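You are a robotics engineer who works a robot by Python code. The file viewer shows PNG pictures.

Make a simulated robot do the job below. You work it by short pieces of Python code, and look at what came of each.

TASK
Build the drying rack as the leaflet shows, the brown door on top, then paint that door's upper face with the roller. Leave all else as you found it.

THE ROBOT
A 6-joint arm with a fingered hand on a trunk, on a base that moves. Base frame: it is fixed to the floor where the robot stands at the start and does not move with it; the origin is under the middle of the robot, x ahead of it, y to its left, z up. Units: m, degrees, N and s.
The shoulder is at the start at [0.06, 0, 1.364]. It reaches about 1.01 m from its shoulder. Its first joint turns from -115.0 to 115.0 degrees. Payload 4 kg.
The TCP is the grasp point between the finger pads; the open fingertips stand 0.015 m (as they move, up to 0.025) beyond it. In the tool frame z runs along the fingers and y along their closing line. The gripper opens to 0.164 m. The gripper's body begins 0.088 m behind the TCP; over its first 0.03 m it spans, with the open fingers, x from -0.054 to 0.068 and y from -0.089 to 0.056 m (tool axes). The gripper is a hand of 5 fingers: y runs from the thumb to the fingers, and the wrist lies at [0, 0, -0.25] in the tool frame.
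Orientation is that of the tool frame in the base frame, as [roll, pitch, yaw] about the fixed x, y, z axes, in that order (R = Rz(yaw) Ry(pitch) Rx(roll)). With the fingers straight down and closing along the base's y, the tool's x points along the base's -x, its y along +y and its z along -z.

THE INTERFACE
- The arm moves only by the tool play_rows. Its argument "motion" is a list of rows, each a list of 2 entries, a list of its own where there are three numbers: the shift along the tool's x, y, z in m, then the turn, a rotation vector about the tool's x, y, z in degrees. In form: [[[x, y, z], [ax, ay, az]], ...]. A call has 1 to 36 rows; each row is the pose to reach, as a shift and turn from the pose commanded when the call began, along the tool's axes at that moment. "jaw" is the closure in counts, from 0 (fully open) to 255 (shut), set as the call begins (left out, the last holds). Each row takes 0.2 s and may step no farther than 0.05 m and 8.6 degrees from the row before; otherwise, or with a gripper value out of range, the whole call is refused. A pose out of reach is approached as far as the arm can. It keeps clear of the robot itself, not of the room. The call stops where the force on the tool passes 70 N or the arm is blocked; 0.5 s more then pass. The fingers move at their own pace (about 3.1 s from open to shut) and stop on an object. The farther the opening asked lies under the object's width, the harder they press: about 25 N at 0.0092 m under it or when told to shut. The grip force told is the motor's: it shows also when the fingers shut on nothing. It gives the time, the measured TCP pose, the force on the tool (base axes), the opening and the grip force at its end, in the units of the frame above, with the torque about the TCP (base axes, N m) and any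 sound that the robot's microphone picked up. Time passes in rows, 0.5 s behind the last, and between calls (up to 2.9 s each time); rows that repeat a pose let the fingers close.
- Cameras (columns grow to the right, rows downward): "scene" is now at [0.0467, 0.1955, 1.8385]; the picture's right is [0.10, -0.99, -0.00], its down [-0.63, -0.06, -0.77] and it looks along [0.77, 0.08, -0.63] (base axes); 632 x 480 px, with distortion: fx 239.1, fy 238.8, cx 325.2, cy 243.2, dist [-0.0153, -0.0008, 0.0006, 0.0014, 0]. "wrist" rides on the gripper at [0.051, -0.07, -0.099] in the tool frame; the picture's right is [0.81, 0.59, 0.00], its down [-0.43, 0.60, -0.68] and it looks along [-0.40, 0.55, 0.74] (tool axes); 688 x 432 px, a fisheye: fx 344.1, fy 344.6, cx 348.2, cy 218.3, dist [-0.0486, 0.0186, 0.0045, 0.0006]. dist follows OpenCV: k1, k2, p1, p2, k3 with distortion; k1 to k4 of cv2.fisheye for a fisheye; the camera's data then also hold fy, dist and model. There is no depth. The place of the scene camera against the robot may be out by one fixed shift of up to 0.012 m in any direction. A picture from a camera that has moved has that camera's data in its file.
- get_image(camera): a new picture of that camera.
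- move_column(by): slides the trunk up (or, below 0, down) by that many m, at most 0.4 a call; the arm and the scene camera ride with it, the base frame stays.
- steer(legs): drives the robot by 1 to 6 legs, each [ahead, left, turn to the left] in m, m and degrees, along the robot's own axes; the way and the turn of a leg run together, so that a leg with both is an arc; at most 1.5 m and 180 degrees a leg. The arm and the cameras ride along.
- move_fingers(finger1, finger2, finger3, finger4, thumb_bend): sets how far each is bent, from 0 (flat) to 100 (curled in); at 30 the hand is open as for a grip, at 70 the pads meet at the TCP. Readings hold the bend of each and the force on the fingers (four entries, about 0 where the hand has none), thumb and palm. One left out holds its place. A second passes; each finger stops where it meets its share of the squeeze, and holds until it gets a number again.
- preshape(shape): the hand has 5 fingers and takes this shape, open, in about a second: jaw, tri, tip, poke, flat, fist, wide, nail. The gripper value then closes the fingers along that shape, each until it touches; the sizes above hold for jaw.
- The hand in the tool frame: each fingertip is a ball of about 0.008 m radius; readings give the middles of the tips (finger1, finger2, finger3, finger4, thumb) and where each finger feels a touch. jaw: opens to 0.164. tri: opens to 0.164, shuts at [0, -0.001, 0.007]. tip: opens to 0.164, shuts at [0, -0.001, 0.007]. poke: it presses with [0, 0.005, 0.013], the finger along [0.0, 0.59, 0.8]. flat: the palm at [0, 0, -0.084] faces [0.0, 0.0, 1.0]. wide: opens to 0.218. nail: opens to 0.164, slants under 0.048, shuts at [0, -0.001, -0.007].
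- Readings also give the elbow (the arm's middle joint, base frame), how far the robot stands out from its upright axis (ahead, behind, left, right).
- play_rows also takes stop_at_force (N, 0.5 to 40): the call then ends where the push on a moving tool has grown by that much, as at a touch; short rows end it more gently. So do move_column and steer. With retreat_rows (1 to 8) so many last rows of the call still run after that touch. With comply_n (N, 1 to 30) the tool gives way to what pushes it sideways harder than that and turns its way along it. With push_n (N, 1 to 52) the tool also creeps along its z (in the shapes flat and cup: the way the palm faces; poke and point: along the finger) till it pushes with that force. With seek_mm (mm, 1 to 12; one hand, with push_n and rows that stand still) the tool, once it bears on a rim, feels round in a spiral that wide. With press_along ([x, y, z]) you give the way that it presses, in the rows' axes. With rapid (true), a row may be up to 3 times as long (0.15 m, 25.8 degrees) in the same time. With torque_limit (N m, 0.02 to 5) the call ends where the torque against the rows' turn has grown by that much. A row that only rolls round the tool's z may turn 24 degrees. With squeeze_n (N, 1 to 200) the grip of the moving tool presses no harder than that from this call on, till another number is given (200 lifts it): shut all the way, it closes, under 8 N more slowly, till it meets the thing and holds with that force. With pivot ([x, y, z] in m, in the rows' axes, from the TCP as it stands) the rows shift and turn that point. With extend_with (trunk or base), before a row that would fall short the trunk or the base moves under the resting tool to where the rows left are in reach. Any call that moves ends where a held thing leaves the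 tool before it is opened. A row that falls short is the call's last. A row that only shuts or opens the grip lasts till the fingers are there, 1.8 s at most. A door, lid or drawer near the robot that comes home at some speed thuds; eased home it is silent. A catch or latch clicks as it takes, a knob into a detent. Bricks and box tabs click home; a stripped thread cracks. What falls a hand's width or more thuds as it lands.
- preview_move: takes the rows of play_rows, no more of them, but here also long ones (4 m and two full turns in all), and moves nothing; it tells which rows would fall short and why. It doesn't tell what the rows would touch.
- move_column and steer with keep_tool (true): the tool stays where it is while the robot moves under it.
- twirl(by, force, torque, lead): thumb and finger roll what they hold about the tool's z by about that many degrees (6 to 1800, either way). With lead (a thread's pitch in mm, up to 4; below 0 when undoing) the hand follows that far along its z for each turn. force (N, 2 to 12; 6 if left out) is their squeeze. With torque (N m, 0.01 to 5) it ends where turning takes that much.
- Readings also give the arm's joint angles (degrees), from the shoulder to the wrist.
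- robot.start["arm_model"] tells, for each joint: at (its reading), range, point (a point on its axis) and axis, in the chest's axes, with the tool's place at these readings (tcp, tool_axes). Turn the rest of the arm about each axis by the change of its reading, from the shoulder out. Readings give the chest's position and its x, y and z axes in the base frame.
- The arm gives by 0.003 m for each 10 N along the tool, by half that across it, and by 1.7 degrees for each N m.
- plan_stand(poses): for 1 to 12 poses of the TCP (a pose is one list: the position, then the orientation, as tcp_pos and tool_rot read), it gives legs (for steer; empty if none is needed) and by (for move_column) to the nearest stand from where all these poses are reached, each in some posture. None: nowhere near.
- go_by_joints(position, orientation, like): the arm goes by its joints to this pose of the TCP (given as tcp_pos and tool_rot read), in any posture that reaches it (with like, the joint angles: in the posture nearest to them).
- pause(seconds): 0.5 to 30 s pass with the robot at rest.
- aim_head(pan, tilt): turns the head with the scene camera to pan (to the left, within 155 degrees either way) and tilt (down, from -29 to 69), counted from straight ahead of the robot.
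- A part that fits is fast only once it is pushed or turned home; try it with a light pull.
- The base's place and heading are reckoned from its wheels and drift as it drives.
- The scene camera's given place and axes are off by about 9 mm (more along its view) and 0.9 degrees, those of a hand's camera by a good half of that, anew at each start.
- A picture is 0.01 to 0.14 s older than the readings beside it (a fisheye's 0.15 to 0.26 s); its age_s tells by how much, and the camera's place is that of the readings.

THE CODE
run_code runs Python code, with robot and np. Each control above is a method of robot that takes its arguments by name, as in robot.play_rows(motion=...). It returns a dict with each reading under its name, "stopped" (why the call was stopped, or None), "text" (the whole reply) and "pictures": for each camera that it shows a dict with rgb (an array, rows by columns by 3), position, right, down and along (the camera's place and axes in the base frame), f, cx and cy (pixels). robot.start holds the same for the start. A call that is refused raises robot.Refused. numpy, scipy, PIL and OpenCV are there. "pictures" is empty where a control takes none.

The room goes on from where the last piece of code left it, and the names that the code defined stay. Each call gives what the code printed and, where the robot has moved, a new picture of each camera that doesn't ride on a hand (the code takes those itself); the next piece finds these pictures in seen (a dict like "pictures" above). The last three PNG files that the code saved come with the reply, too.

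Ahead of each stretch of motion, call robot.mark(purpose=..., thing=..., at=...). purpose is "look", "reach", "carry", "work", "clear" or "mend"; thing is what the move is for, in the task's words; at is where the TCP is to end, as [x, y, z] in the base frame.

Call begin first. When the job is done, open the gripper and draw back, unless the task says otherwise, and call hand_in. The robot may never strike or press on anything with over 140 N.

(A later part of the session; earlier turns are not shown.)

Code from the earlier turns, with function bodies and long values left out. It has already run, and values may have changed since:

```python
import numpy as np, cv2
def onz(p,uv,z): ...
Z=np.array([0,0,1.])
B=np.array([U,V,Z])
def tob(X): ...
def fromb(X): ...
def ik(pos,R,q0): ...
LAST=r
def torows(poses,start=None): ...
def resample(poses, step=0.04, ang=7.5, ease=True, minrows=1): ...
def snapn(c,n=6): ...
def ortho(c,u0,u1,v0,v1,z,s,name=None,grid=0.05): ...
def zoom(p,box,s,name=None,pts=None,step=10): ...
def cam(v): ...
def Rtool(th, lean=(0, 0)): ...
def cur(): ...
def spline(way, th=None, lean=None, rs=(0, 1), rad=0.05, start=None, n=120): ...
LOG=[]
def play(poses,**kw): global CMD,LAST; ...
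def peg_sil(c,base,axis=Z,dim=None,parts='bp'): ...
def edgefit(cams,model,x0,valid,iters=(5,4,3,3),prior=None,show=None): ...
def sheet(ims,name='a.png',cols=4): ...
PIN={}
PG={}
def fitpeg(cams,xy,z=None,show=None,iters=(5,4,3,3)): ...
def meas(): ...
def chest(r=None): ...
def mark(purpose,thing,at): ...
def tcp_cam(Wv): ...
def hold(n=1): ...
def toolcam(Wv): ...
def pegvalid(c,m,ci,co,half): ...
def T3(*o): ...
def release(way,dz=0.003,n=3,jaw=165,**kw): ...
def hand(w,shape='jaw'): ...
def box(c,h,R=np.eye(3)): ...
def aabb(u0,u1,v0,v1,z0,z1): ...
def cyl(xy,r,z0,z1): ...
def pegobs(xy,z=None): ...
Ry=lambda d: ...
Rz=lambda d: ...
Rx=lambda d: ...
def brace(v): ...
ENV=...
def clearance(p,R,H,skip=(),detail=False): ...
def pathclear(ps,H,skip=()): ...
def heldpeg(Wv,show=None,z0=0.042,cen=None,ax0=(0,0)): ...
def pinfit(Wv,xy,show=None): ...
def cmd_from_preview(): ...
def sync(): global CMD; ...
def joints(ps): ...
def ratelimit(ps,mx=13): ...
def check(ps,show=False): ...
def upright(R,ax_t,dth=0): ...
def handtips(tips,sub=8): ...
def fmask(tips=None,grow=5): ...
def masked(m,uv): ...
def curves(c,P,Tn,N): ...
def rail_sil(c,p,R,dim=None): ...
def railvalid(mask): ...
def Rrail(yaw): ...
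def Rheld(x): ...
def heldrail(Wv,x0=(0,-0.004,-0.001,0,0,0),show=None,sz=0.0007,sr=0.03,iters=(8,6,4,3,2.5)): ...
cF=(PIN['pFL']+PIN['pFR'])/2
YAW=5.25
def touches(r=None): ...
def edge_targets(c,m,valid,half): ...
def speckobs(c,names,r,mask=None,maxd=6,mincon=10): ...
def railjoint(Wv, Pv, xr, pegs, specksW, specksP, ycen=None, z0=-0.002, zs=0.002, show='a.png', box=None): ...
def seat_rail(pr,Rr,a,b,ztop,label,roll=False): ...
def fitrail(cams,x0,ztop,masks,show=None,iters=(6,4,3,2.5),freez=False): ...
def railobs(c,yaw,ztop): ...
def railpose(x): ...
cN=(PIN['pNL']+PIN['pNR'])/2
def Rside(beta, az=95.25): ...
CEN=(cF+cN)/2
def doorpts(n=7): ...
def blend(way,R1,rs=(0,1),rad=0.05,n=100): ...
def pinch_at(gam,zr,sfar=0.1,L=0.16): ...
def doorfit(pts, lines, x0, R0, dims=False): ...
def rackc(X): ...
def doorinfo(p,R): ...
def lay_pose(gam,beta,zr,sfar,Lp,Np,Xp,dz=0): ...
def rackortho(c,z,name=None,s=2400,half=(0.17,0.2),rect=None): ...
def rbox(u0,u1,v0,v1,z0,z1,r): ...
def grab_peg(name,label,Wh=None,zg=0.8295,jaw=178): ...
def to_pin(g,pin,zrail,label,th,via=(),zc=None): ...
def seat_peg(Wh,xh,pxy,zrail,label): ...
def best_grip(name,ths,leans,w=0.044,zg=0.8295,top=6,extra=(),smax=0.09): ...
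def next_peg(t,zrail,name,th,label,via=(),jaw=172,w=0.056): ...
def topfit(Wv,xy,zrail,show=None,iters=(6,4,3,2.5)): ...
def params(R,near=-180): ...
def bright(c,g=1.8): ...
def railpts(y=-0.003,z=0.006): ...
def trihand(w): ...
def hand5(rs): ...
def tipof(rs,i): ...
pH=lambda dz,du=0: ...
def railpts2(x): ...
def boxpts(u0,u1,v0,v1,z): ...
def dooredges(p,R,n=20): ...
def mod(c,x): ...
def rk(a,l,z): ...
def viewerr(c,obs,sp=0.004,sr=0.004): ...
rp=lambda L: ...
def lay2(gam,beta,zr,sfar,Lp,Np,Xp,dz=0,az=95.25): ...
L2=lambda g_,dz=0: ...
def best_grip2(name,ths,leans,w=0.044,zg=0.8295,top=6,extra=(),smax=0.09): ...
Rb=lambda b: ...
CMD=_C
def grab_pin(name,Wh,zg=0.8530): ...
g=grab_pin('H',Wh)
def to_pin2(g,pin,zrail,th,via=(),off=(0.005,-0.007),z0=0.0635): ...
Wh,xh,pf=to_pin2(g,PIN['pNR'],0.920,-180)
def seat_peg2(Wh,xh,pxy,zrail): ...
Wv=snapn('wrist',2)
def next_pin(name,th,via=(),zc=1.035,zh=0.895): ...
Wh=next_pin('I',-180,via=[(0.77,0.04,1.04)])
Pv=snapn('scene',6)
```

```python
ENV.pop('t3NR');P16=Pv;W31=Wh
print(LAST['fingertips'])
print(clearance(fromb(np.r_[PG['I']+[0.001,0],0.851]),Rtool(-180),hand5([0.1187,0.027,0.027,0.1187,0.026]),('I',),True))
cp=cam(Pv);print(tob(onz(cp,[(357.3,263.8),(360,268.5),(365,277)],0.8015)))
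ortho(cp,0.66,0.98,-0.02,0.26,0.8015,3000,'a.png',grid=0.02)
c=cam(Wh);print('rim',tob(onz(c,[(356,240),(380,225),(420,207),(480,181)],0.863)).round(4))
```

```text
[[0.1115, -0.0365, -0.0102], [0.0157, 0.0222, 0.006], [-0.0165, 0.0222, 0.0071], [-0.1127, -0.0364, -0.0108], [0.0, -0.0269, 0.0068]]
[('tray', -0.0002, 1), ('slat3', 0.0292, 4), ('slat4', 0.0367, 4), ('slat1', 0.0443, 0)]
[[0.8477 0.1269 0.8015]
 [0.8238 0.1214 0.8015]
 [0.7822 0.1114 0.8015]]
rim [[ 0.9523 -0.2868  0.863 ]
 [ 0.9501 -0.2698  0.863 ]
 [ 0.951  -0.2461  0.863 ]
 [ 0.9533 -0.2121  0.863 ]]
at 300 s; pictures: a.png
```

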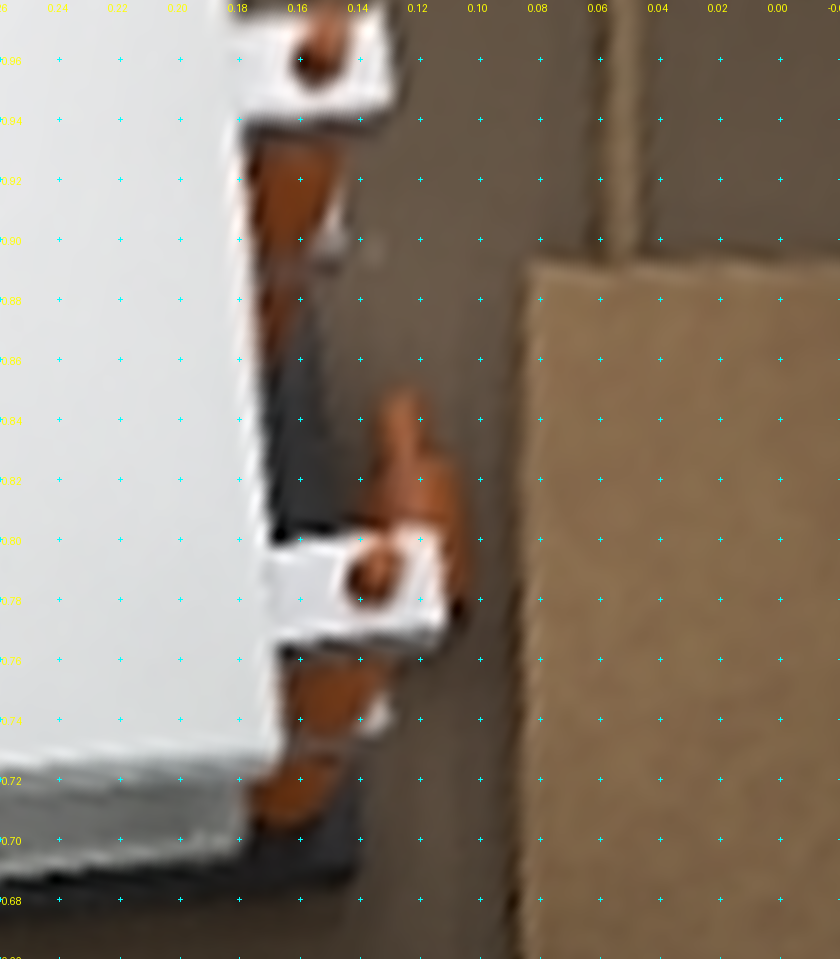

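```python
def capsule(a,b,r):
    a=np.array(a,float);b=np.array(b,float)
    def f(X):
        t=np.clip((X-a)@(b-a)/((b-a)@(b-a)),0,1);return np.linalg.norm(X-a-t[:,None]*(b-a),axis=1)-r
    return f
ENV['H']=capsule([0.785,0.118,0.8015],[0.835,0.124,0.8015],0.0157)
ENV['tray']=rbox(0.952,1.116,-0.311,-0.088,0.786,0.86,0.025)
pc,Rc_=tcp_cam(Wh);R5=Rtool(-180,(5,0))
xy=np.array([0.9093,-0.2687]);off=tob(CMD[0]-pc)
g=np.r_[xy,0.854]-np.r_[tob(R5@[0,-0.001,0.0055])[:2],0]+np.r_[off[:2],0]
print(g,clearance(fromb(g-[0,0,0.003]),R5,hand5([0.1187,0.022,0.022,0.1187,0.021]),(),True))
mark('reach','spacer',g)
ps=resample(spline([g+[-0.001,0,0.025],g],lean=(5,0)),step=0.014);assert check(ps)<1
play(ps,jaw=207);print(LAST['fingertips'])
assert np.linalg.norm(LAST['force'])<4
play(hold(1),jaw=255);ENV.pop('I',None)
Wv=snapn('wrist',3);SH=[None];xh=heldpeg(Wv,SH,z0=0.064,cen=np.array([0,-0.001]),ax0=(0,0.087));SH.append(zoom(Wv,(190,0,490,300),1.33,None,None,40));sheet(SH,cols=3)
```

```text
[ 0.9089 -0.2688  0.854 ] [('I', 0.0042, 4), ('tray', 0.0077, 1), ('slat3', 0.0315, 4), ('slat4', 0.0388, 4)]
rows 5 ik err 0.0 q min [ 38.  64.   0.  56.  -0.  50. -41.] max [ 39.  65.   0.  61.   4.  60. -38.] max step 3.0
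t 301.7 stopped None tcp [ 0.9097 -0.2674  0.8538] th,lean [-180.     4.9    0. ] F [ 0.3  0.  -0.4] T [-0.01  0.02  0.01] w 0.0319 gf 0.1 ff [0.1, 0.0, 0.0, 0.0, 0.1, 0.0] q [38.6, 64.9, 0.0, 61.1, 4.0, 50.1, -41.5]
  meas-cmd mm [ 0.8  1.4 -0.2] deg [-0.    0.1   0.04]
[[0.1095, -0.0364, -0.0088], [0.0136, 0.0186, 0.0065], [-0.0144, 0.0196, 0.0068], [-0.1125, -0.0359, -0.0108], [0.0, -0.024, 0.0061]]
t 303.6 stopped None tcp [ 0.9096 -0.2674  0.8536] th,lean [-180.     4.8    0. ] F [-0.7  0.5  0. ] T [-0.   -0.02  0.01] w 0.0098 gf 17.2 ff [0.1, 10.1, 10.2, 0.0, 16.3, 0.1] q [38.6, 64.9, 0.0, 61.1, 4.0, 50.1, -41.5]
  > mean force: [0.08, 0.14, 0.27]
  > touch: [-, [0.005, 0.0054, 0.0057], [-0.0032, 0.0059, 0.006], -, [0.0009, -0.007, 0.0064]]
  meas-cmd mm [ 0.8  1.4 -0.4] deg [-0.    0.2   0.04]
held base [ 1.8566 -2.3309 62.9503] tilt deg [0.0574 1.5349] centre at tips [ 1.9136 -0.8049] by tips [ 0. -1.] dr 0.63 55 0.07
at 304 s; pictures: scene, a.png
```

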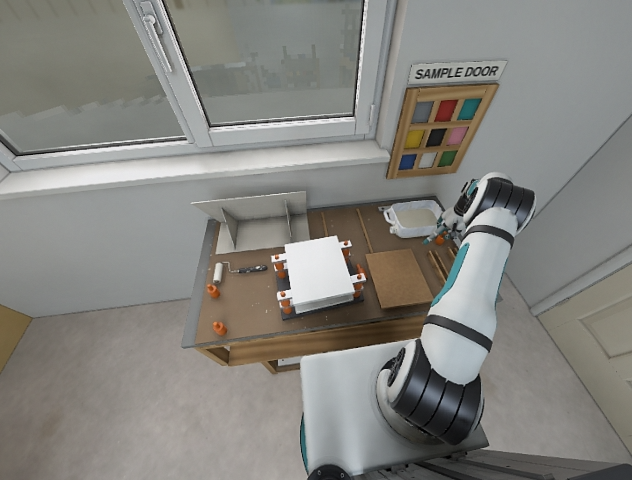

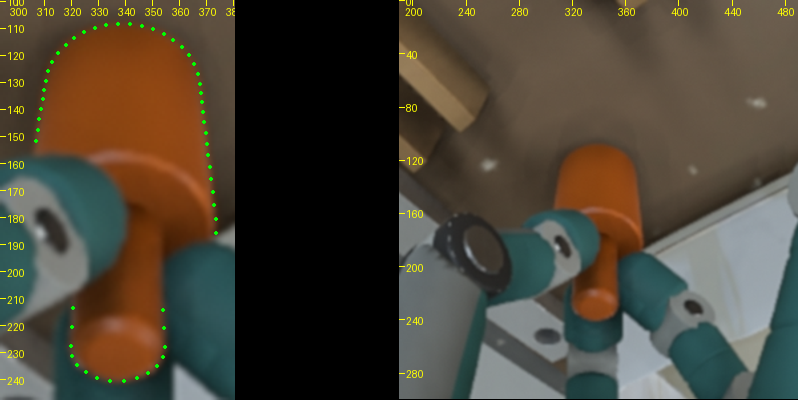

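```python
Wh,xh,pf=to_pin2(g,PIN['pNR'],0.920,-180,z0=0.0635);W32=Wh
zoom(Wh,(0,0,688,432),1.5,'b.png',step=20)
```

```text
rows 18 ik err 0.0 q min [  1.   3.   0.  61.  -0.  44. -41.] max [ 39.  65.   0. 133.   4.  62.  -1.] max step 8.0
clearance 15 [('t2NR', 0.0284, 9), ('door2', 0.0416, 9), ('railN2', 0.0423, 9), ('onpNR', 0.0873, 9)]
t 308.5 stopped None tcp [0.7224 0.157  1.0296] th,lean [-179.7   -0.     0.2] F [ 0.   1.  -0.4] T [ 0.02 -0.05 -0.03] w 0.0097 gf 17.4 ff [0.0, 9.6, 11.2, 0.0, 17.3, 0.1] q [1.0, 3.6, 0.0, 132.8, 0.3, 43.6, -1.9]
  > touch: [-, [0.0042, 0.0063, 0.0061], [-0.0039, 0.0048, 0.0063], -, [0.0012, -0.0056, 0.0059]]
  meas-cmd mm [ 0.8 -0.8  0.1] deg [0.2  0.   0.34]
held base [ 2.7275 -0.0871 64.5155] tilt deg [-1.3715  0.6003] centre at tips [1.3265 0.5261] by tips [ 0. -1.] dr 0.73 40 0.2
(array([0.7179, 0.1649]), np.int64(51), np.float64(0.27488861276069537)) [0.7228 0.1574 1.0283]
at 308 s; pictures: scene, a.png, b.png
```

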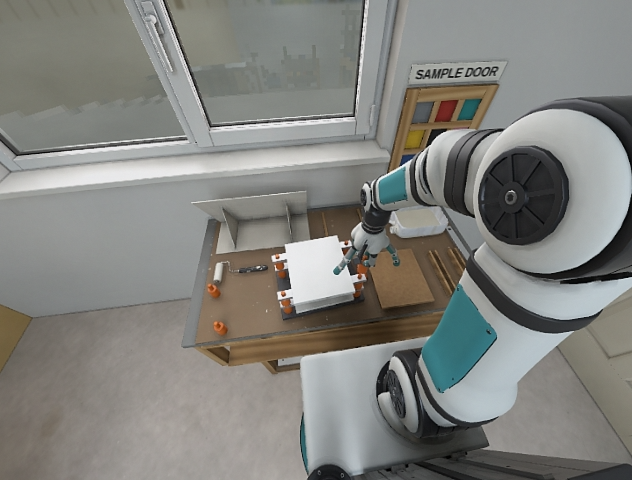

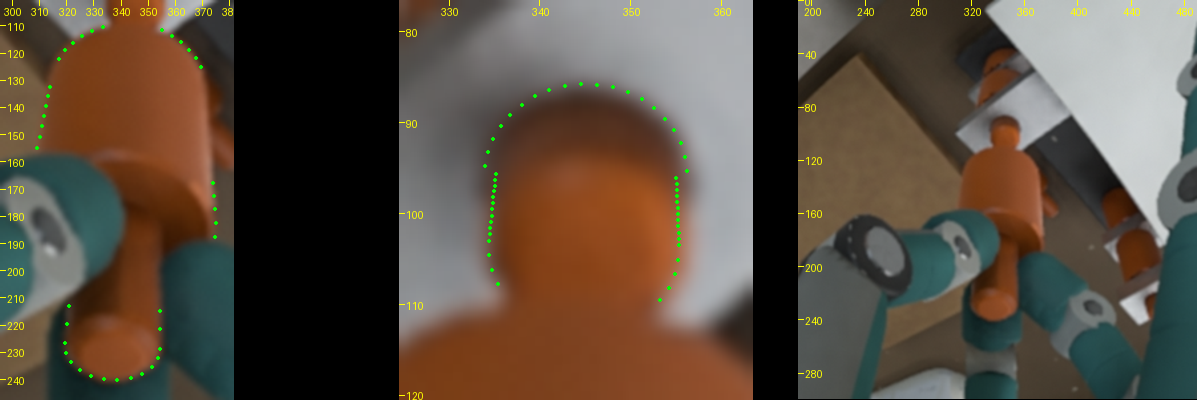

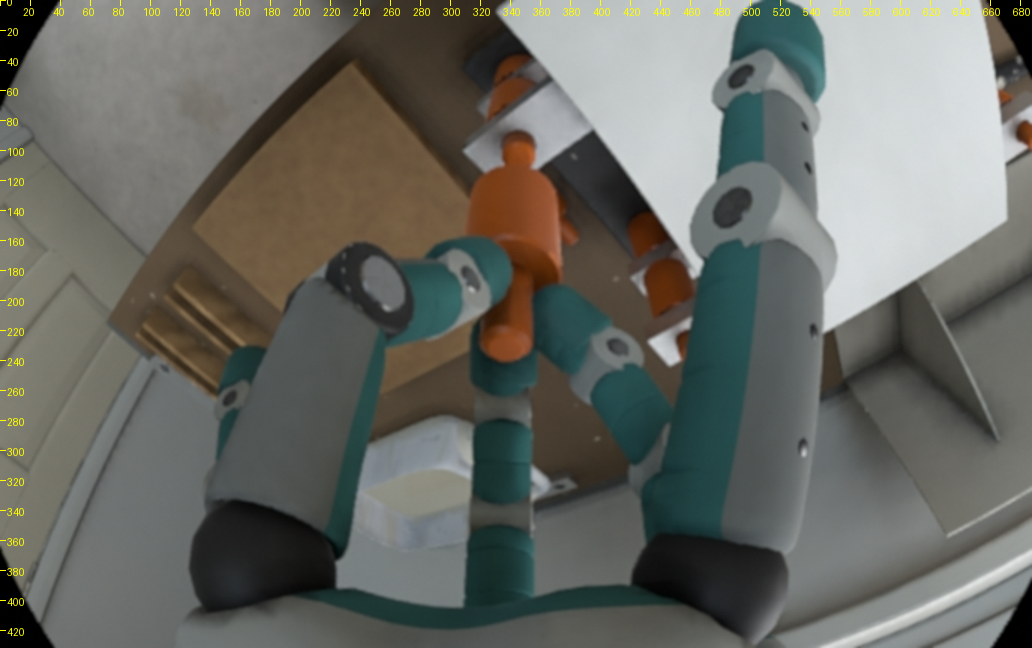

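```python
xh=xh.copy();xh[:3]=[0.0030,-0.0005,0.0640]
t,e=seat_peg2(Wh,xh,pf[0],0.920)
Wv=snapn('wrist',2);Pv=snapn('scene',4)
sheet([zoom(Wv,(190,0,490,300),2.2,None,step=20),zoom(Pv,(325,240,395,310),9.4,None)],'a.png',cols=2)
```

```text
shift [-4.3559  4.24  ] zseat 0.9874999999999999
rows 10 ik err 0.0 q min [  0.   4.   0. 132.   0.  36.  -1.] max [  1.   9.   0. 134.   0.  44.  -1.] max step 2.0
t 311.6 stopped stopped in row 10: the force on the tool changed by as much as was asked; the commanded pose now lies on the row's line, as far along as the tool got tcp [0.7183 0.1622 0.9915] th,lean [-179.7   -0.     0.2] F [-1.3  0.8  4.6] T [-0.03  0.01  0.  ] w 0.0104 gf 24.9 ff [0.0, 14.5, 15.5, 0.0, 25.4, 0.0] q [0.2, 8.2, 0.0, 134.6, 0.3, 37.2, -1.2]
  > touch: [-, [0.0051, 0.0065, 0.0056], [-0.0039, 0.0048, 0.0062], -, [0.0007, -0.0067, 0.0055]]
  > stopped in row 10: the force on the tool changed by as much as was asked; the commanded pose now lies on the row's line, as far along as the tool got
sync [-1.2  0.1 -2.2]
above seat mm 4.0
at 312 s; pictures: scene, a.png
```

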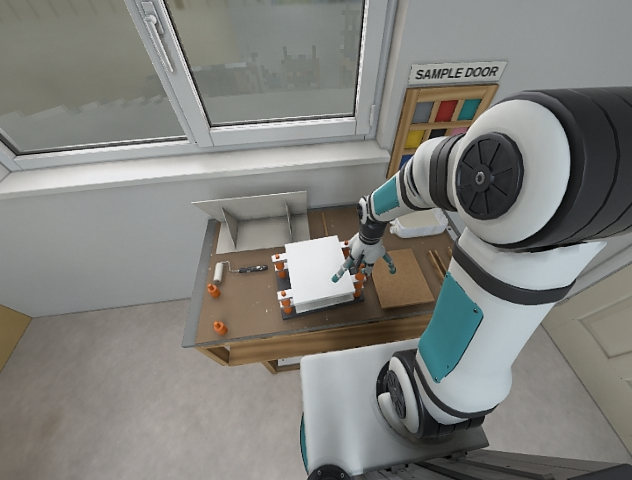

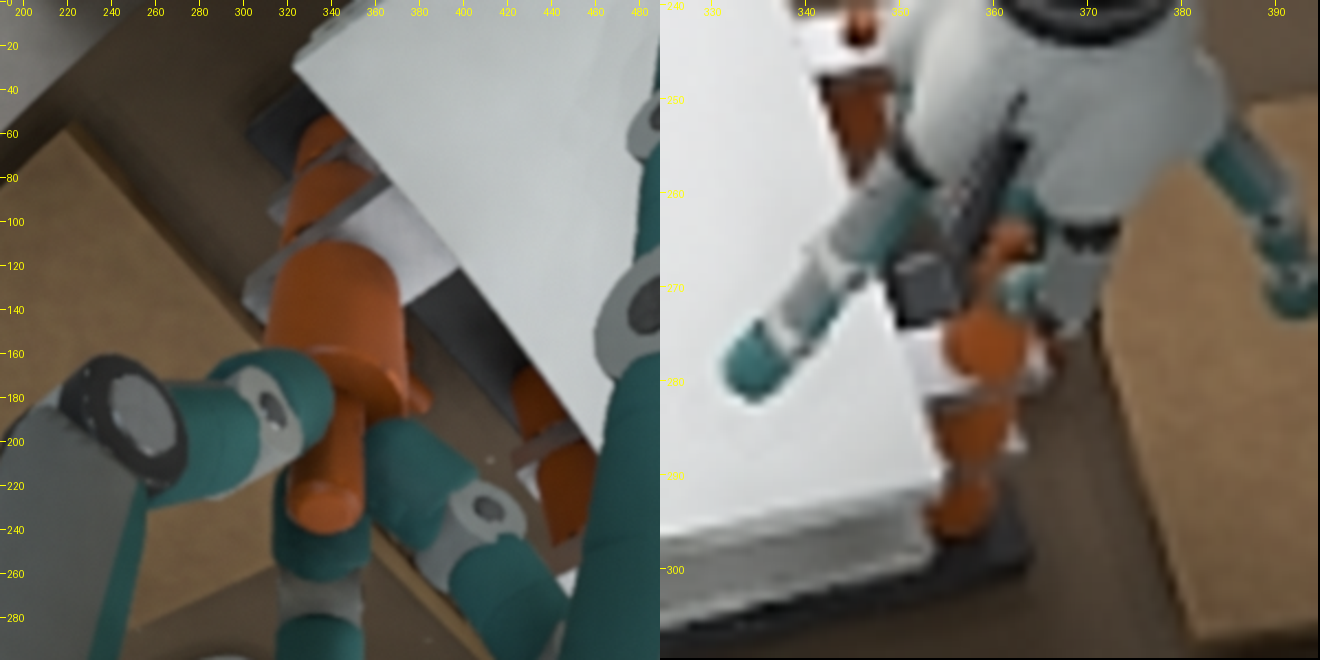

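```python
for i,(p,d,e_) in enumerate(LOG):
    for k in PIN:
        if np.linalg.norm(p[:2]-PIN[k])<0.006: print(i,k,p.round(4),d.round(1))
Wv=snapn('wrist',6);Pv=snapn('scene',12);cw=cam(Wv);cp=cam(Pv)
xh2=heldpeg(Wv,None,z0=0.064,cen=np.array([0.0013,0.0]))
def rackpts(c,tiers=(0.861,0.920)):
    o=[]
    for z in tiers:
        for cc_ in (cF,cN): o.append(rail_sil(c,fromb(np.r_[cc_,z]),Rrail(YAW))[0])
        for k in PIN: o.append(peg_sil(c,fromb(np.r_[PIN[k],z-0.059]))[0][:peg_sil(c,fromb(np.r_[PIN[k],z-0.059]))[2]])
    return np.concatenate(o)
zoom(Wv,(280,20,480,260),4.4,'a.png',pts=rackpts(cw))
zoom(Pv,(340,258,380,305),22,'b.png',pts=np.r_[rackpts(cp),peg_sil(cp,fromb(np.r_[PIN['pNR'],0.920]))[0]])
```

```text
4 pFR [0.866  0.1791 0.888 ] [ 0.8 -1.2 -0.3]
5 pFR [0.8632 0.1815 0.841 ] [-0.2 -1.8  3.6]
6 pFR [0.8632 0.1815 0.837 ] [-0.  -1.6  7.2]
7 pFR [0.8632 0.1815 0.848 ] [-0.2 -0.6 -1.8]
8 pFR [0.8632 0.1815 0.843 ] [ 0.2 -2.   1. ]
12 pNR [0.7172 0.1646 0.89  ] [-0.9 -1.  -0.5]
13 pNR [0.7155 0.168  0.8415] [ 0.6 -1.   3.9]
17 pFL [0.8416 0.4375 0.89  ] [ 0.8 -0.7  0. ]
18 pFL [0.8413 0.4395 0.8415] [-0.2  0.1  4.2]
22 pNL [0.6906 0.4211 0.892 ] [ 0.1 -1.  -1.9]
23 pNL [0.6924 0.427  0.886 ] [-1.  -5.   4.2]
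24 pNL [0.6919 0.4248 0.887 ] [-1.   0.4 -0.3]
25 pNL [0.691  0.425  0.8405] [0.5 0.3 3.2]
49 pFR [0.866 0.18  0.952] [ 0.2 -0.7  0.9]
50 pFR [0.8657 0.1806 0.9044] [-0.7 -0.7  4.7]
54 pNR [0.7166 0.1648 0.952 ] [-0.6  0.4  0.4]
55 pNR [0.7151 0.1669 0.9037] [-0.5 -1.   3.6]
59 pFL [0.8423 0.437  0.952 ] [-0.9 -0.2  0. ]
60 pFL [0.8435 0.4386 0.9034] [-0.8  0.2  3.5]
64 pNL [0.693  0.4245 0.952 ] [-2.7 -1.1  0.2]
65 pNL [0.692  0.4273 0.9035] [-0.2 -0.1  2.8]
held base [ 3.3017 -0.6422 63.1656] tilt deg [-1.4934  0.787 ] centre at tips [1.8114 0.1431] by tips [1.3 0. ] dr 0.73 47 0.16
at 312 s; pictures: a.png, b.png
```

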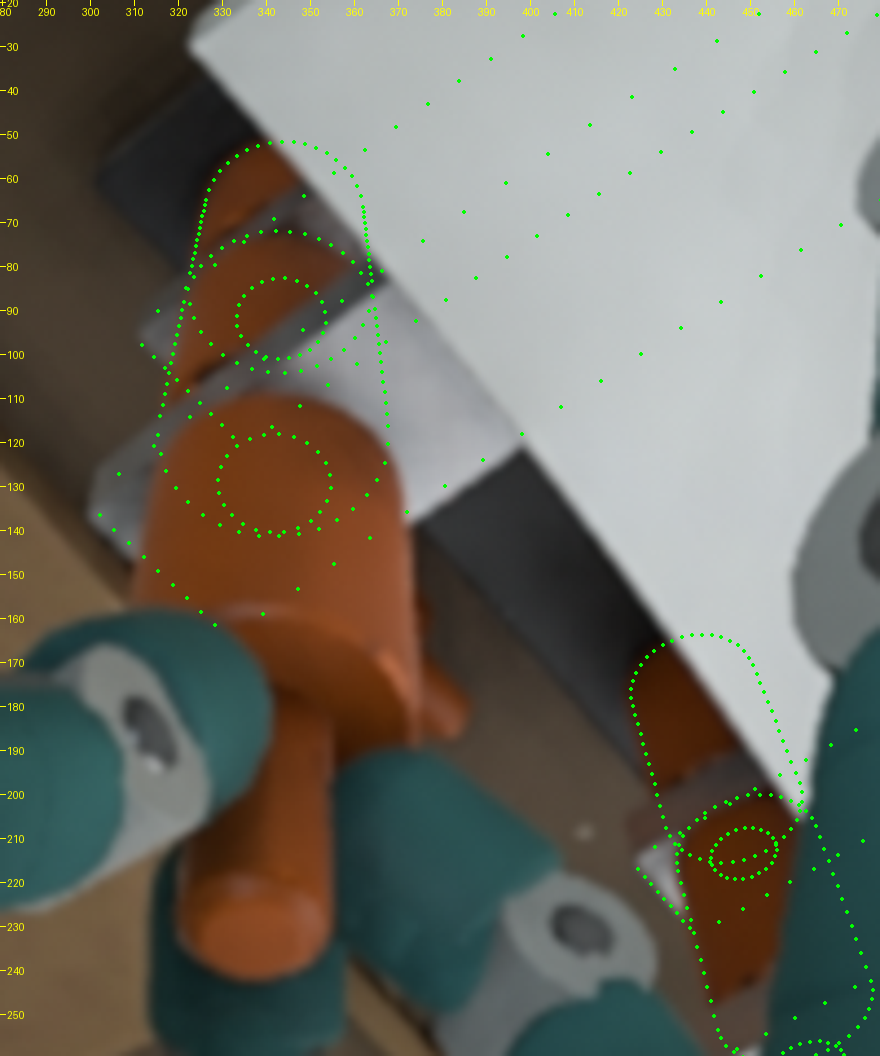

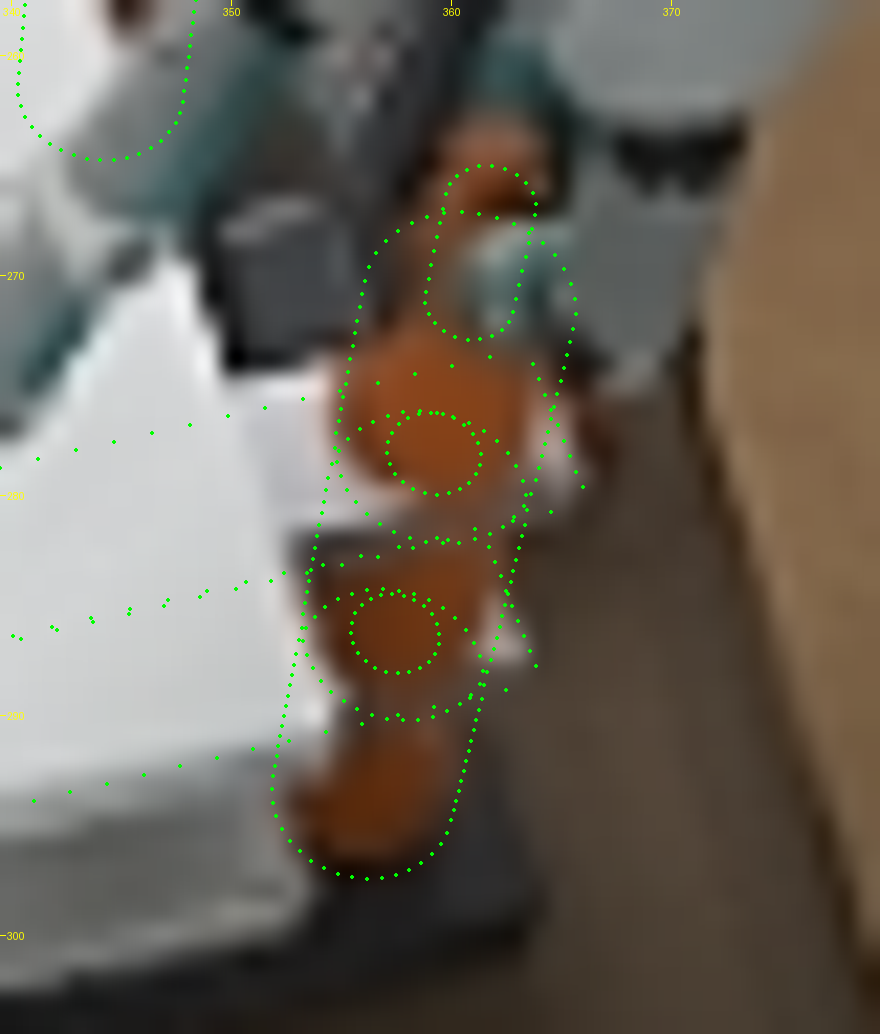

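```python
mark('clear','spacer',tob(CMD[0])+[0,0,0.04])
play(hold(1),jaw=198)
Wv2=snapn('wrist',4);Pv2=snapn('scene',8)
xh3=heldpeg(Wv2,None,z0=0.066,cen=np.array([0.0025,0.0]))
sheet([zoom(Wv,(280,60,420,260),3.5),zoom(Wv2,(280,60,420,260),3.5)],'a.png',cols=2)
sheet([zoom(Pv,(345,258,375,300),16),zoom(Pv2,(345,258,375,300),16)],'b.png',cols=2)
```

```text
t 313.6 stopped None tcp [0.7184 0.1621 0.9913] th,lean [-179.7   -0.     0.2] F [-0.6  0.4  0. ] T [ 0.02 -0.01 -0.02] w 0.0381 gf 0.0 ff [0.0, 0.0, 0.0, 0.0, 0.0, 0.0] q [0.2, 8.2, 0.0, 134.6, 0.3, 37.2, -1.2]
  > mean force: [-0.05, 0.15, 0.69]
  meas-cmd mm [ 1.3 -0.2  2. ] deg [0.2  0.   0.34]
held base [ 2.7054 -0.0993 66.8321] tilt deg [0.1972 0.1173] centre at tips [2.9148 0.0253] by tips [2.5 0. ] dr 0.83 56 0.13
at 314 s; pictures: scene, a.png, b.png
```

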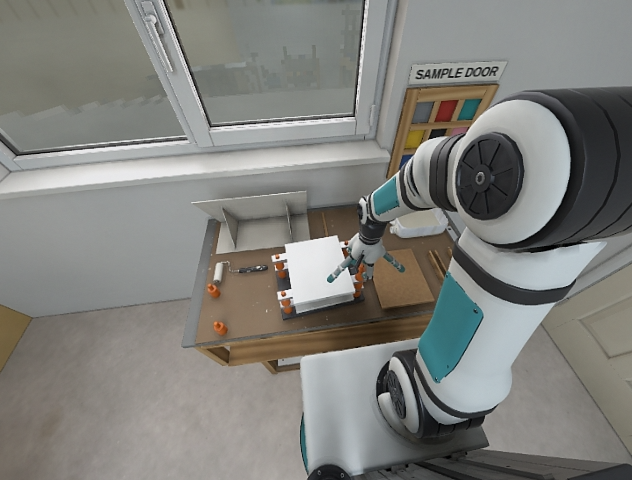

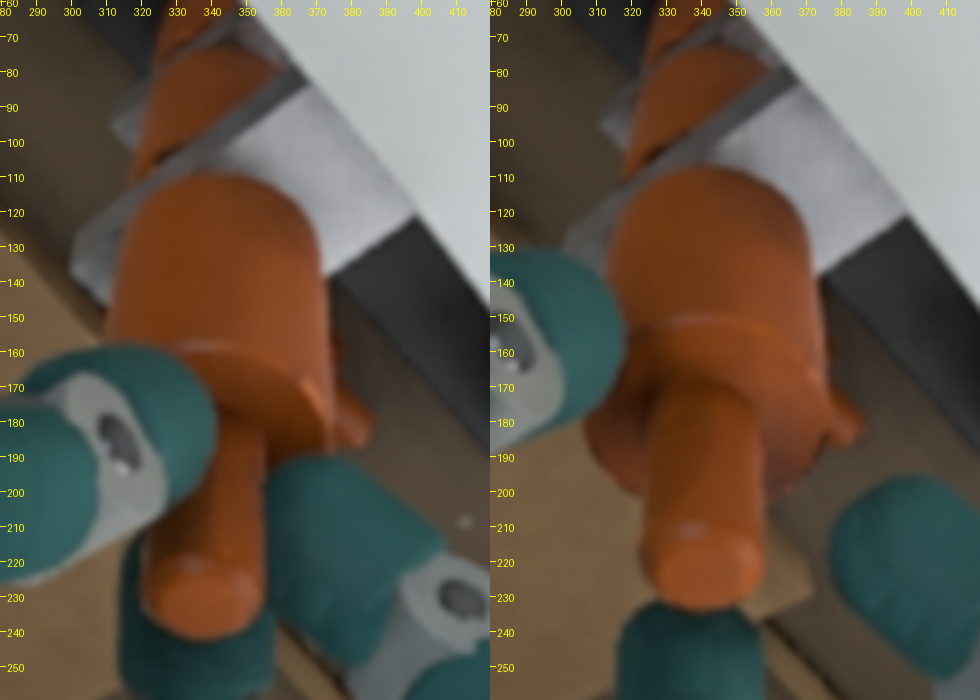

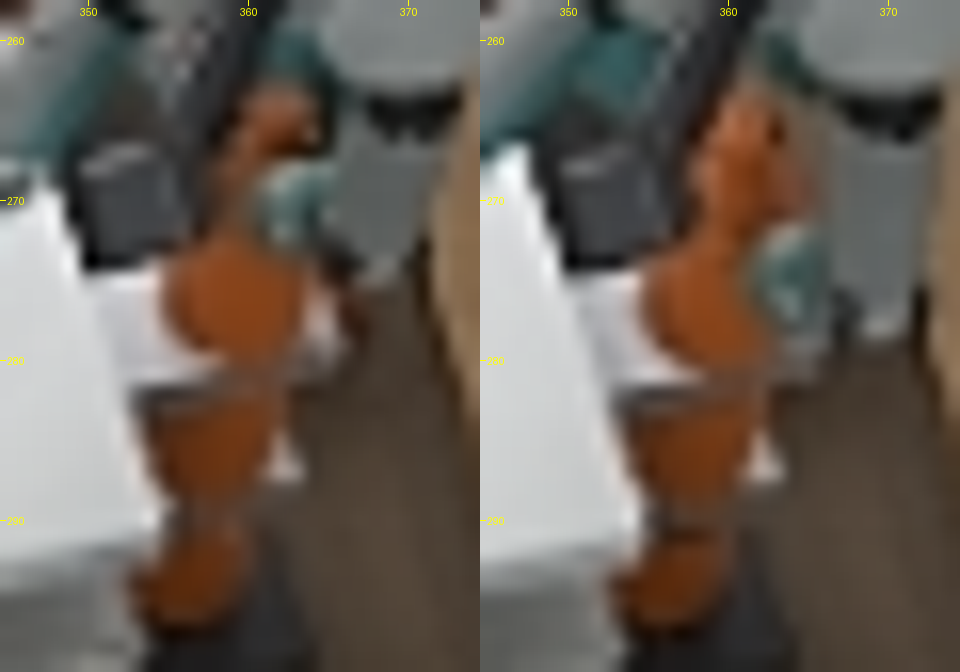

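```python
ENV['t3NR']=pegobs(PIN['pNR'],0.920)
print(T3((Wv2,(383.5,184)),(P16,(357.3,263.8))),tob(onz(cam(Wv2),[(383.5,184)],0.8035)))
def lyingsil(c,x): return peg_sil(c,fromb([x[0],x[1],0.8015+0.0025*(c['model']=='fisheye')]),fromb([np.cos(x[2]*10),np.sin(x[2]*10),0]))
SH=[None];print(edgefit([cam(P16)],lyingsil,[0.777,0.117,0.012],pegvalid,iters=(3,2,2),show=SH));sheet(SH,cols=1)
ENV['plate']=box(np.r_[CEN,0.794],[0.11,0.155,0.008],Rz(YAW))
def Rhor(beta,az):   # thumb on the right of the pointing direction, tool x down
    h=np.array([np.cos(np.radians(az)),np.sin(np.radians(az)),0]);b=np.radians(beta)
    z=h*np.cos(b)-Z*np.sin(b);y=np.cross(Z,h);return B.T@np.array([np.cross(y,z),y,z]).T
c0,C0=chest();q0=np.array(LAST['joint angles'])
Hh=hand5([0.095,0.029,0.029,0.095,0.0235])
for dzc in (0,-0.1,-0.2):
  for az in (40,50,60,70,80):
    R=Rhor(10,az);o=[]
    for z in (0.99,0.947):
        p=fromb(np.r_[PIN['pFR'],z])-R@[0,0,0.006];q=np.array([20,40,0,110,50,70,-60.]);q,e=ik(C0.T@(p-c0-[0,0,dzc]),C0.T@R,q);o.append((q.round(0).tolist(),round(e,1)))
    print(dzc,az,o,clearance(p,R,Hh,('H',),True)[:2])
```

```text
(array([0.8593, 0.1207, 0.7803]), [(1.4, 0.5), (0.3, 0.3)]) [[0.8421 0.1272 0.8035]]
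(array([0.7735, 0.124 , 0.0028]), np.int64(35), np.float64(0.24245674858149557))
0 40 [([24.0, 42.0, 0.0, 131.0, -66.0, -77.0, -83.0], np.float64(0.0)), ([24.0, 50.0, 0.0, 127.0, -65.0, -79.0, -87.0], np.float64(0.0))] [('railF2', 0.0015, 1), ('door2', 0.0026, 1)]
0 50 [([10.0, 17.0, 0.0, 116.0, 58.0, 41.0, -172.0], np.float64(261.9)), ([9.0, 24.0, 0.0, 112.0, 57.0, 40.0, -172.0], np.float64(277.2))] [('railF2', 0.0024, 1), ('railF1', 0.0036, 0)]
0 60 [([13.0, 26.0, 0.0, 105.0, 55.0, 55.0, -172.0], np.float64(272.4)), ([12.0, 33.0, 0.0, 100.0, 54.0, 55.0, -172.0], np.float64(286.3))] [('railF1', 0.0017, 0), ('railF2', 0.0034, 1)]
0 70 [([16.0, 42.0, 0.0, 85.0, 54.0, 75.0, -172.0], np.float64(280.4)), ([17.0, 57.0, 0.0, 69.0, 55.0, 81.0, -172.0], np.float64(291.5))] [('railF1', 0.0003, 0), ('railF2', 0.0044, 1)]
0 80 [([15.0, 48.0, 0.0, 76.0, 54.0, 81.0, -172.0], np.float64(285.2)), ([15.0, 57.0, 0.0, 69.0, 53.0, 81.0, -172.0], np.float64(295.1))] [('railF1', 0.0016, 0), ('railF2', 0.005, 1)]
-0.1 40 [([24.0, 24.0, 0.0, 136.0, -69.0, -72.0, -71.0], np.float64(0.0)), ([24.0, 32.0, 0.0, 134.0, -68.0, -74.0, -77.0], np.float64(0.0))] [('railF2', 0.0015, 1), ('door2', 0.0026, 1)]
-0.1 50 [([12.0, 4.0, 0.0, 120.0, 61.0, 46.0, -172.0], np.float64(222.7)), ([11.0, 9.0, 0.0, 119.0, 60.0, 44.0, -172.0], np.float64(240.0))] [('railF2', 0.0024, 1), ('railF1', 0.0036, 0)]
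-0.1 60 [([15.0, 13.0, 0.0, 110.0, 58.0, 59.0, -172.0], np.float64(235.9)), ([13.0, 18.0, 0.0, 108.0, 57.0, 57.0, -172.0], np.float64(252.2))] [('railF1', 0.0017, 0), ('railF2', 0.0034, 1)]
-0.1 70 [([17.0, 25.0, 0.0, 95.0, 57.0, 75.0, -172.0], np.float64(246.6)), ([16.0, 31.0, 0.0, 92.0, 56.0, 74.0, -172.0], np.float64(262.0))] [('railF1', 0.0003, 0), ('railF2', 0.0044, 1)]
-0.1 80 [([16.0, 31.0, 0.0, 88.0, 56.0, 81.0, -172.0], np.float64(255.3)), ([15.0, 38.0, 0.0, 83.0, 55.0, 81.0, -172.0], np.float64(269.1))] [('railF1', 0.0016, 0), ('railF2', 0.005, 1)]
-0.2 40 [([12.0, -11.0, 0.0, 128.0, 67.0, 41.0, -172.0], np.float64(164.8)), ([11.0, -9.0, 0.0, 129.0, 66.0, 38.0, -172.0], np.float64(183.7))] [('railF2', 0.0015, 1), ('door2', 0.0026, 1)]
-0.2 50 [([15.0, -4.0, 0.0, 120.0, 64.0, 53.0, -172.0], np.float64(180.7)), ([14.0, -1.0, 0.0, 121.0, 63.0, 50.0, -172.0], np.float64(198.9))] [('railF2', 0.0024, 1), ('railF1', 0.0036, 0)]
-0.2 60 [([18.0, 5.0, 0.0, 110.0, 62.0, 66.0, -172.0], np.float64(195.2)), ([16.0, 8.0, 0.0, 110.0, 60.0, 63.0, -172.0], np.float64(213.1))] [('railF1', 0.0017, 0), ('railF2', 0.0034, 1)]
-0.2 70 [([19.0, 17.0, 0.0, 96.0, 61.0, 81.0, -172.0], np.float64(206.7)), ([18.0, 20.0, 0.0, 96.0, 59.0, 78.0, -172.0], np.float64(224.5))] [('railF1', 0.0003, 0), ('railF2', 0.0044, 1)]
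-0.2 80 [([16.0, 18.0, 0.0, 94.0, 60.0, 81.0, -172.0], np.float64(220.0)), ([16.0, 23.0, 0.0, 92.0, 58.0, 81.0, -172.0], np.float64(235.5))] [('railF1', 0.0016, 0), ('railF2', 0.005, 1)]
at 314 s; pictures: a.png
```

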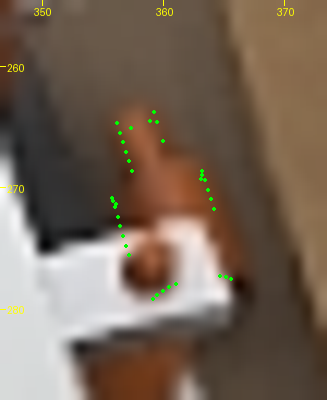

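```python
def Rhor(beta,az,side=1):   # side=1: thumb right (x down); -1: thumb left (x up)
    h=np.array([np.cos(np.radians(az)),np.sin(np.radians(az)),0]);b=np.radians(beta)
    z=h*np.cos(b)-Z*np.sin(b);y=side*np.cross(Z,h);return B.T@np.array([np.cross(y,z),y,z]).T
def ikall(p,R,dzc=0,dxy=(0,0)):
    c0,C0=chest();o=[]
    for j5 in (-70,70):
        for j6 in (-60,60):
            for j7 in (-110,0,110):
                q,e=ik(C0.T@(p-c0-fromb([dxy[0],dxy[1],dzc])),C0.T@R,np.array([20,40,0,110,j5,j6,j7],float))
                if e<0.5 and not any(np.abs(q-a).max()<3 for a in o): o.append(q)
    return [np.delete(a,2).round(0).astype(int).tolist() for a in o]
for side in (1,-1):
 for dzc in (0,-0.1):
  for az in (40,55,70):
    R=Rhor(10,az,side);p=fromb(np.r_[PIN['pFR'],0.947])-R@[0,0,0.006]
    print(side,dzc,az,ikall(p,R,dzc),clearance(p,R,Hh,('H',),True)[:2])
print(ikall(fromb([0.96,0.12,0.807]),Rtool(-90,(-9,0))),ikall(fromb([1.02,0.12,0.807]),Rtool(-270,(-9,0))))
```

```text
1 0 40 [[24, 50, 127, -65, -79, -87], [24, 50, 127, 115, 79, 93]] [('railF2', 0.0015, 1), ('door2', 0.0026, 1)]
1 0 55 [[27, 52, 117, -85, -79, -79], [27, 52, 117, 95, 79, 101]] [('railF1', 0.0028, 0), ('railF2', 0.0029, 1)]
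1 0 70 [] [('railF1', 0.0003, 0), ('railF2', 0.0044, 1)]
1 -0.1 40 [[24, 32, 134, -68, -74, -77], [24, 32, 134, 112, 74, 103]] [('railF2', 0.0015, 1), ('door2', 0.0026, 1)]
1 -0.1 55 [[27, 36, 123, -87, -78, -69], [27, 36, 123, 94, 78, 111]] [('railF1', 0.0028, 0), ('railF2', 0.0029, 1)]
1 -0.1 70 [] [('railF1', 0.0003, 0), ('railF2', 0.0044, 1)]
-1 0 40 [[24, 50, 127, -65, -79, 93], [24, 50, 127, 115, 79, -87]] [('railF2', 0.0012, 2), ('door1', 0.0064, 3)]
-1 0 55 [[27, 52, 117, -85, -79, 101], [27, 52, 117, 95, 79, -79]] [('railF2', 0.0007, 2), ('t2FR', 0.0083, 2)]
-1 0 70 [] [('railF2', 0.0016, 2), ('t2FR', 0.0083, 2)]
-1 -0.1 40 [[24, 32, 134, -68, -74, 103], [24, 32, 134, 112, 74, -77]] [('railF2', 0.0012, 2), ('door1', 0.0064, 3)]
-1 -0.1 55 [[27, 36, 123, -87, -78, 111], [27, 36, 123, 93, 78, -69]] [('railF2', 0.0007, 2), ('t2FR', 0.0083, 2)]
-1 -0.1 70 [] [('railF2', 0.0016, 2), ('t2FR', 0.0083, 2)]
[[4, 65, 70, -1, 54, -94]] [[3, 76, 48, -1, 65, 87]]
at 314 s; pictures: none, as the robot has not moved
```

```python
p0=tob(CMD[0]);FT1=np.array([0.112,-0.0365,-0.0105]);RS=Rtool(-180,(0,-33))
via=np.array([0.785,0.045,1.005])
ps=resample(spline([p0+[0,0,0.052],via+[-0.01,0.02,0.035],via],th=-180,lean=(0,-12),rs=(0.45,1),rad=0.025),step=0.03)
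ps=ratelimit(ps);assert check(ps)<1;Hs=hand5([0.1187,0.027,0.027,0.1187,0.026]);assert pathclear(ps[1:],Hs)>0.004
play(ps[:2]);mark('mend','spacer',tob(fromb([0.757,0.121,0.8045])-RS@FT1));play(ps[2:])
Wv=snapn('wrist',4);Pv=snapn('scene',6);W33=Wv
SH=[None];x_=edgefit([cam(Wv)],lyingsil,[0.7735,0.122,0.005],pegvalid,iters=(8,6,4,3),show=SH);print(x_,tob(tcp_cam(Wv)[0]))
zoom(Wv,(0,0,688,432),1.5,'a.png',step=40,pts=lyingsil(cam(Wv),x_[0])[0]);zoom(Pv,(315,215,415,315),8,'b.png')
```

```text
rows 8 ik err 0.0 q min [  0.   3.   0. 121. -18.  37.  -6.] max [  9.  17.   0. 134.   0.  46.   4.] max step 6.0
clearance 5 [('t3NR', 0.0159, 0), ('t2NR', 0.0632, 0), ('door2', 0.0671, 0), ('railN2', 0.0748, 0)]
t 314.5 stopped None tcp [0.7207 0.1582 1.0349] th,lean [-179.7    0.1    0.3] F [-0.6  1.5  0. ] T [-0.    0.01  0.02] w 0.0381 gf 0.1 ff [0.0, 0.0, 0.0, 0.0, 0.1, 0.0] q [0.9, 2.7, 0.0, 132.9, 0.3, 44.3, -1.8]
  meas-cmd mm [1.1 0.1 1.6] deg [ 0.3  -0.1   0.34]
t 316.1 stopped None tcp [0.7837 0.0445 1.0064] th,lean [-180.1   -0.   -11.7] F [ 0.4 -0.3 -0.6] T [-0.01 -0.   -0.03] w 0.0381 gf 0.2 ff [0.0, 0.0, 0.0, 0.0, 0.0, 0.0] q [8.8, 16.1, 0.0, 121.6, -17.5, 41.7, 3.9]
  meas-cmd mm [-1.3 -0.5  1.4] deg [ 0.3  -0.   -0.06]
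(array([0.7755, 0.1181, 0.0089]), np.int64(40), np.float64(0.2500092388828257)) [0.7849 0.0445 1.004 ]
at 316 s; pictures: scene, a.png, b.png
```

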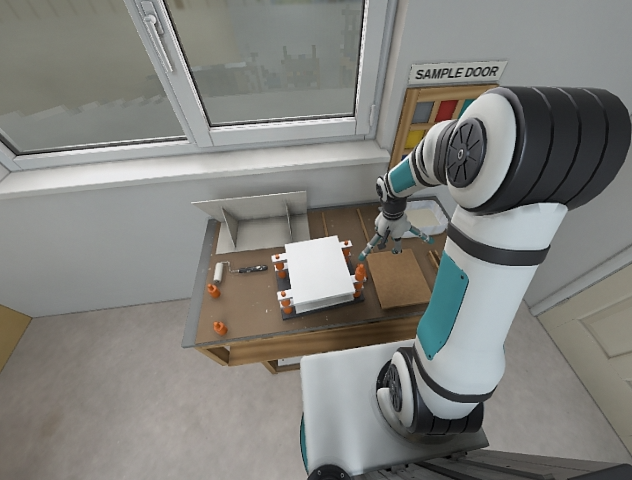

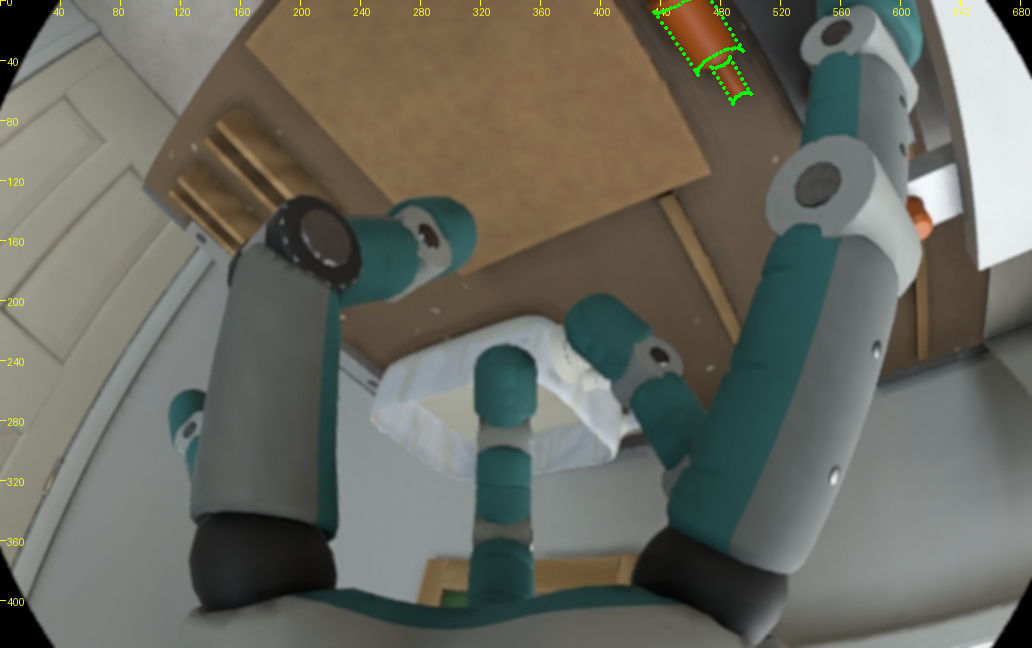

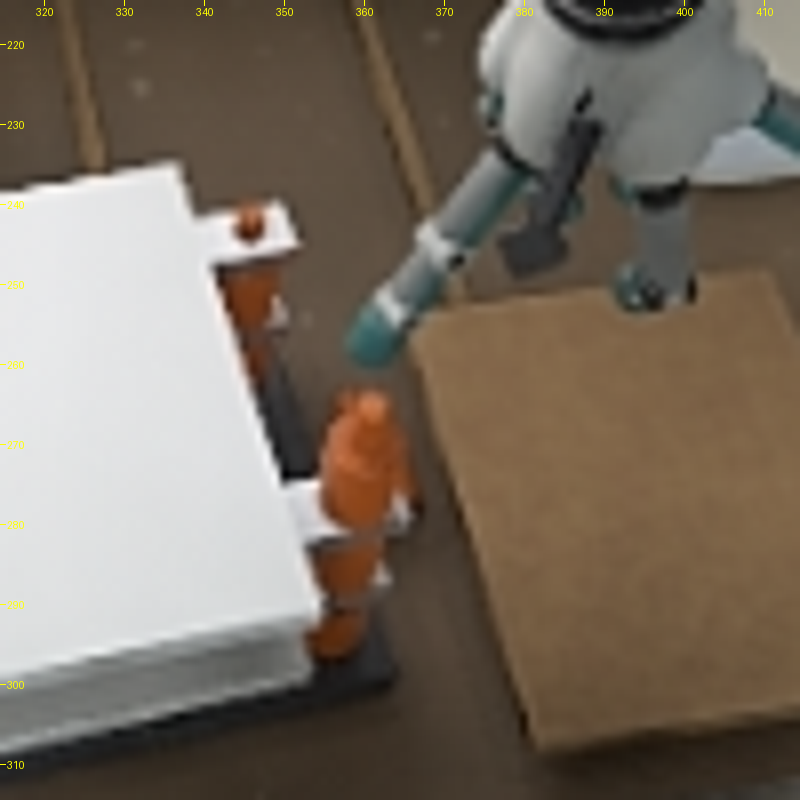

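```python
ENV['H']=lambda X,f1=capsule([0.79,0.119,0.8015],[0.807,0.121,0.8015],0.018),f2=capsule([0.82,0.122,0.8015],[0.843,0.124,0.8015],0.0065):np.minimum(f1(X),f2(X))
stick=lambda u,v,z:tob(fromb([u,v,z])-RS@FT1)
a0=stick(0.757,0.1168,0.8048);a1=stick(0.989,0.129,0.8048)
psA=resample(spline([stick(0.757,0.112,0.90),stick(0.757,0.1168,0.83),a0],th=-180,lean=(0,-33),rs=(0,0.55),rad=0.03),step=0.03)
psA=ratelimit(psA);check(psA);pathclear(psA,Hs)
psB=[(fromb(a0+(a1-a0)*t),RS) for t in np.r_[0.025,0.055,0.1,np.linspace(0.17,0.95,10),0.985,1]]
check(psA+psB);pathclear([(p-[0,0,0.003],R) for p,R in psB],Hs,('H',))
print(robot.preview_move(motion=torows(psA+psB))['text'][:200])
```

```text
rows 9 ik err 0.0 q min [  1.  17.   0. 118. -63.  38.   4.] max [  9.  42.   0. 121. -18.  42.  55.] max step 9.0
clearance 8 [('railN2', 0.0033, 6), ('H', 0.0063, 0), ('t3NR', 0.0072, 6), ('bench', 0.0099, 0)]
rows 24 ik err 0.0 q min [ -0.  17.   0.  63. -63.  38.   4.] max [  9.  67.   0. 121. -18.  57.  55.] max step 9.0
clearance 0 [('railN2', 0.0035, 6), ('bench', 0.0069, 0), ('t3NR', 0.0079, 6), ('t2NR', 0.0104, 6)]
every row is in reach
fingertips at the last pose, as now bent (base frame): [[0.966, -0.244, 0.805], [0.987, -0.35, 0.843], [0.978, -0.374, 0.861], [0.897, -0.42, 0.928], [0.938, -0.345, 0.852]]
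at 316 s; pictures: scene
```

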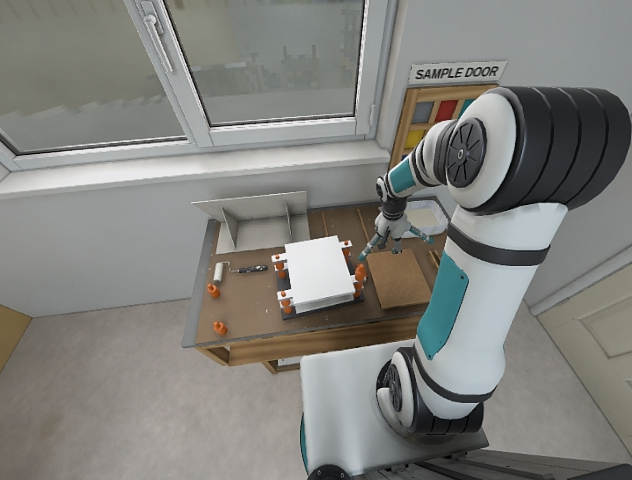

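```python
for lam in (33,31,29):
  for dy in (0,15,30):
    R=Rz(dy)@Rtool(-180,(0,-lam));o=[]
    for u,v,z in [(0.757,0.115,z) for z in (0.90,0.87,0.84,0.802)]+[(u,0.1168+(u-0.757)*0.052,0.802) for u in np.arange(0.77,1.0,0.02)]:
        o+=clearance(fromb([u,v,z])-R@FT1,R,Hs,('H','bench'),True)
    d={}
    for k,v,i in o: d[k]=min(d.get(k,(9,0)),(v,i))
    print(lam,dy,sorted(d.items(),key=lambda kv:kv[1])[:5])
```

```text
33 0 [('railN2', (0.0038, 6)), ('railF2', (0.0089, 6)), ('t3NR', (0.009, 6)), ('t2NR', (0.0116, 6)), ('brown', (0.0137, 1))]
33 15 [('railN2', (0.0134, 6)), ('brown', (0.0137, 1)), ('plate', (0.0177, 0)), ('railF2', (0.0185, 6)), ('t3NR', (0.0186, 6))]
33 30 [('railF2', (0.0096, 5)), ('brown', (0.0137, 1)), ('railF1', (0.0175, 0)), ('plate', (0.0177, 0)), ('t2FR', (0.0215, 5))]
31 0 [('railN2', (0.0079, 6)), ('brown', (0.0106, 1)), ('railF2', (0.0129, 6)), ('t3NR', (0.0131, 6)), ('t2NR', (0.0154, 6))]
31 15 [('brown', (0.0106, 1)), ('railN2', (0.0174, 6)), ('plate', (0.0177, 0)), ('railF1', (0.0217, 0)), ('railF2', (0.0224, 6))]
31 30 [('brown', (0.0106, 1)), ('railF2', (0.0133, 5)), ('plate', (0.0178, 0)), ('railF1', (0.0193, 0)), ('t2FR', (0.0241, 5))]
29 0 [('brown', (0.0074, 1)), ('railN2', (0.0119, 6)), ('railF2', (0.017, 6)), ('t3NR', (0.0171, 6)), ('plate', (0.0176, 0))]
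29 15 [('brown', (0.0074, 1)), ('plate', (0.0177, 0)), ('railN2', (0.0214, 6)), ('railF1', (0.0236, 0)), ('railF2', (0.0264, 6))]
29 30 [('brown', (0.0074, 1)), ('railF2', (0.0169, 5)), ('plate', (0.0178, 0)), ('railF1', (0.0211, 0)), ('t2FR', (0.0268, 5))]
at 316 s; pictures: none, as the robot has not moved
```

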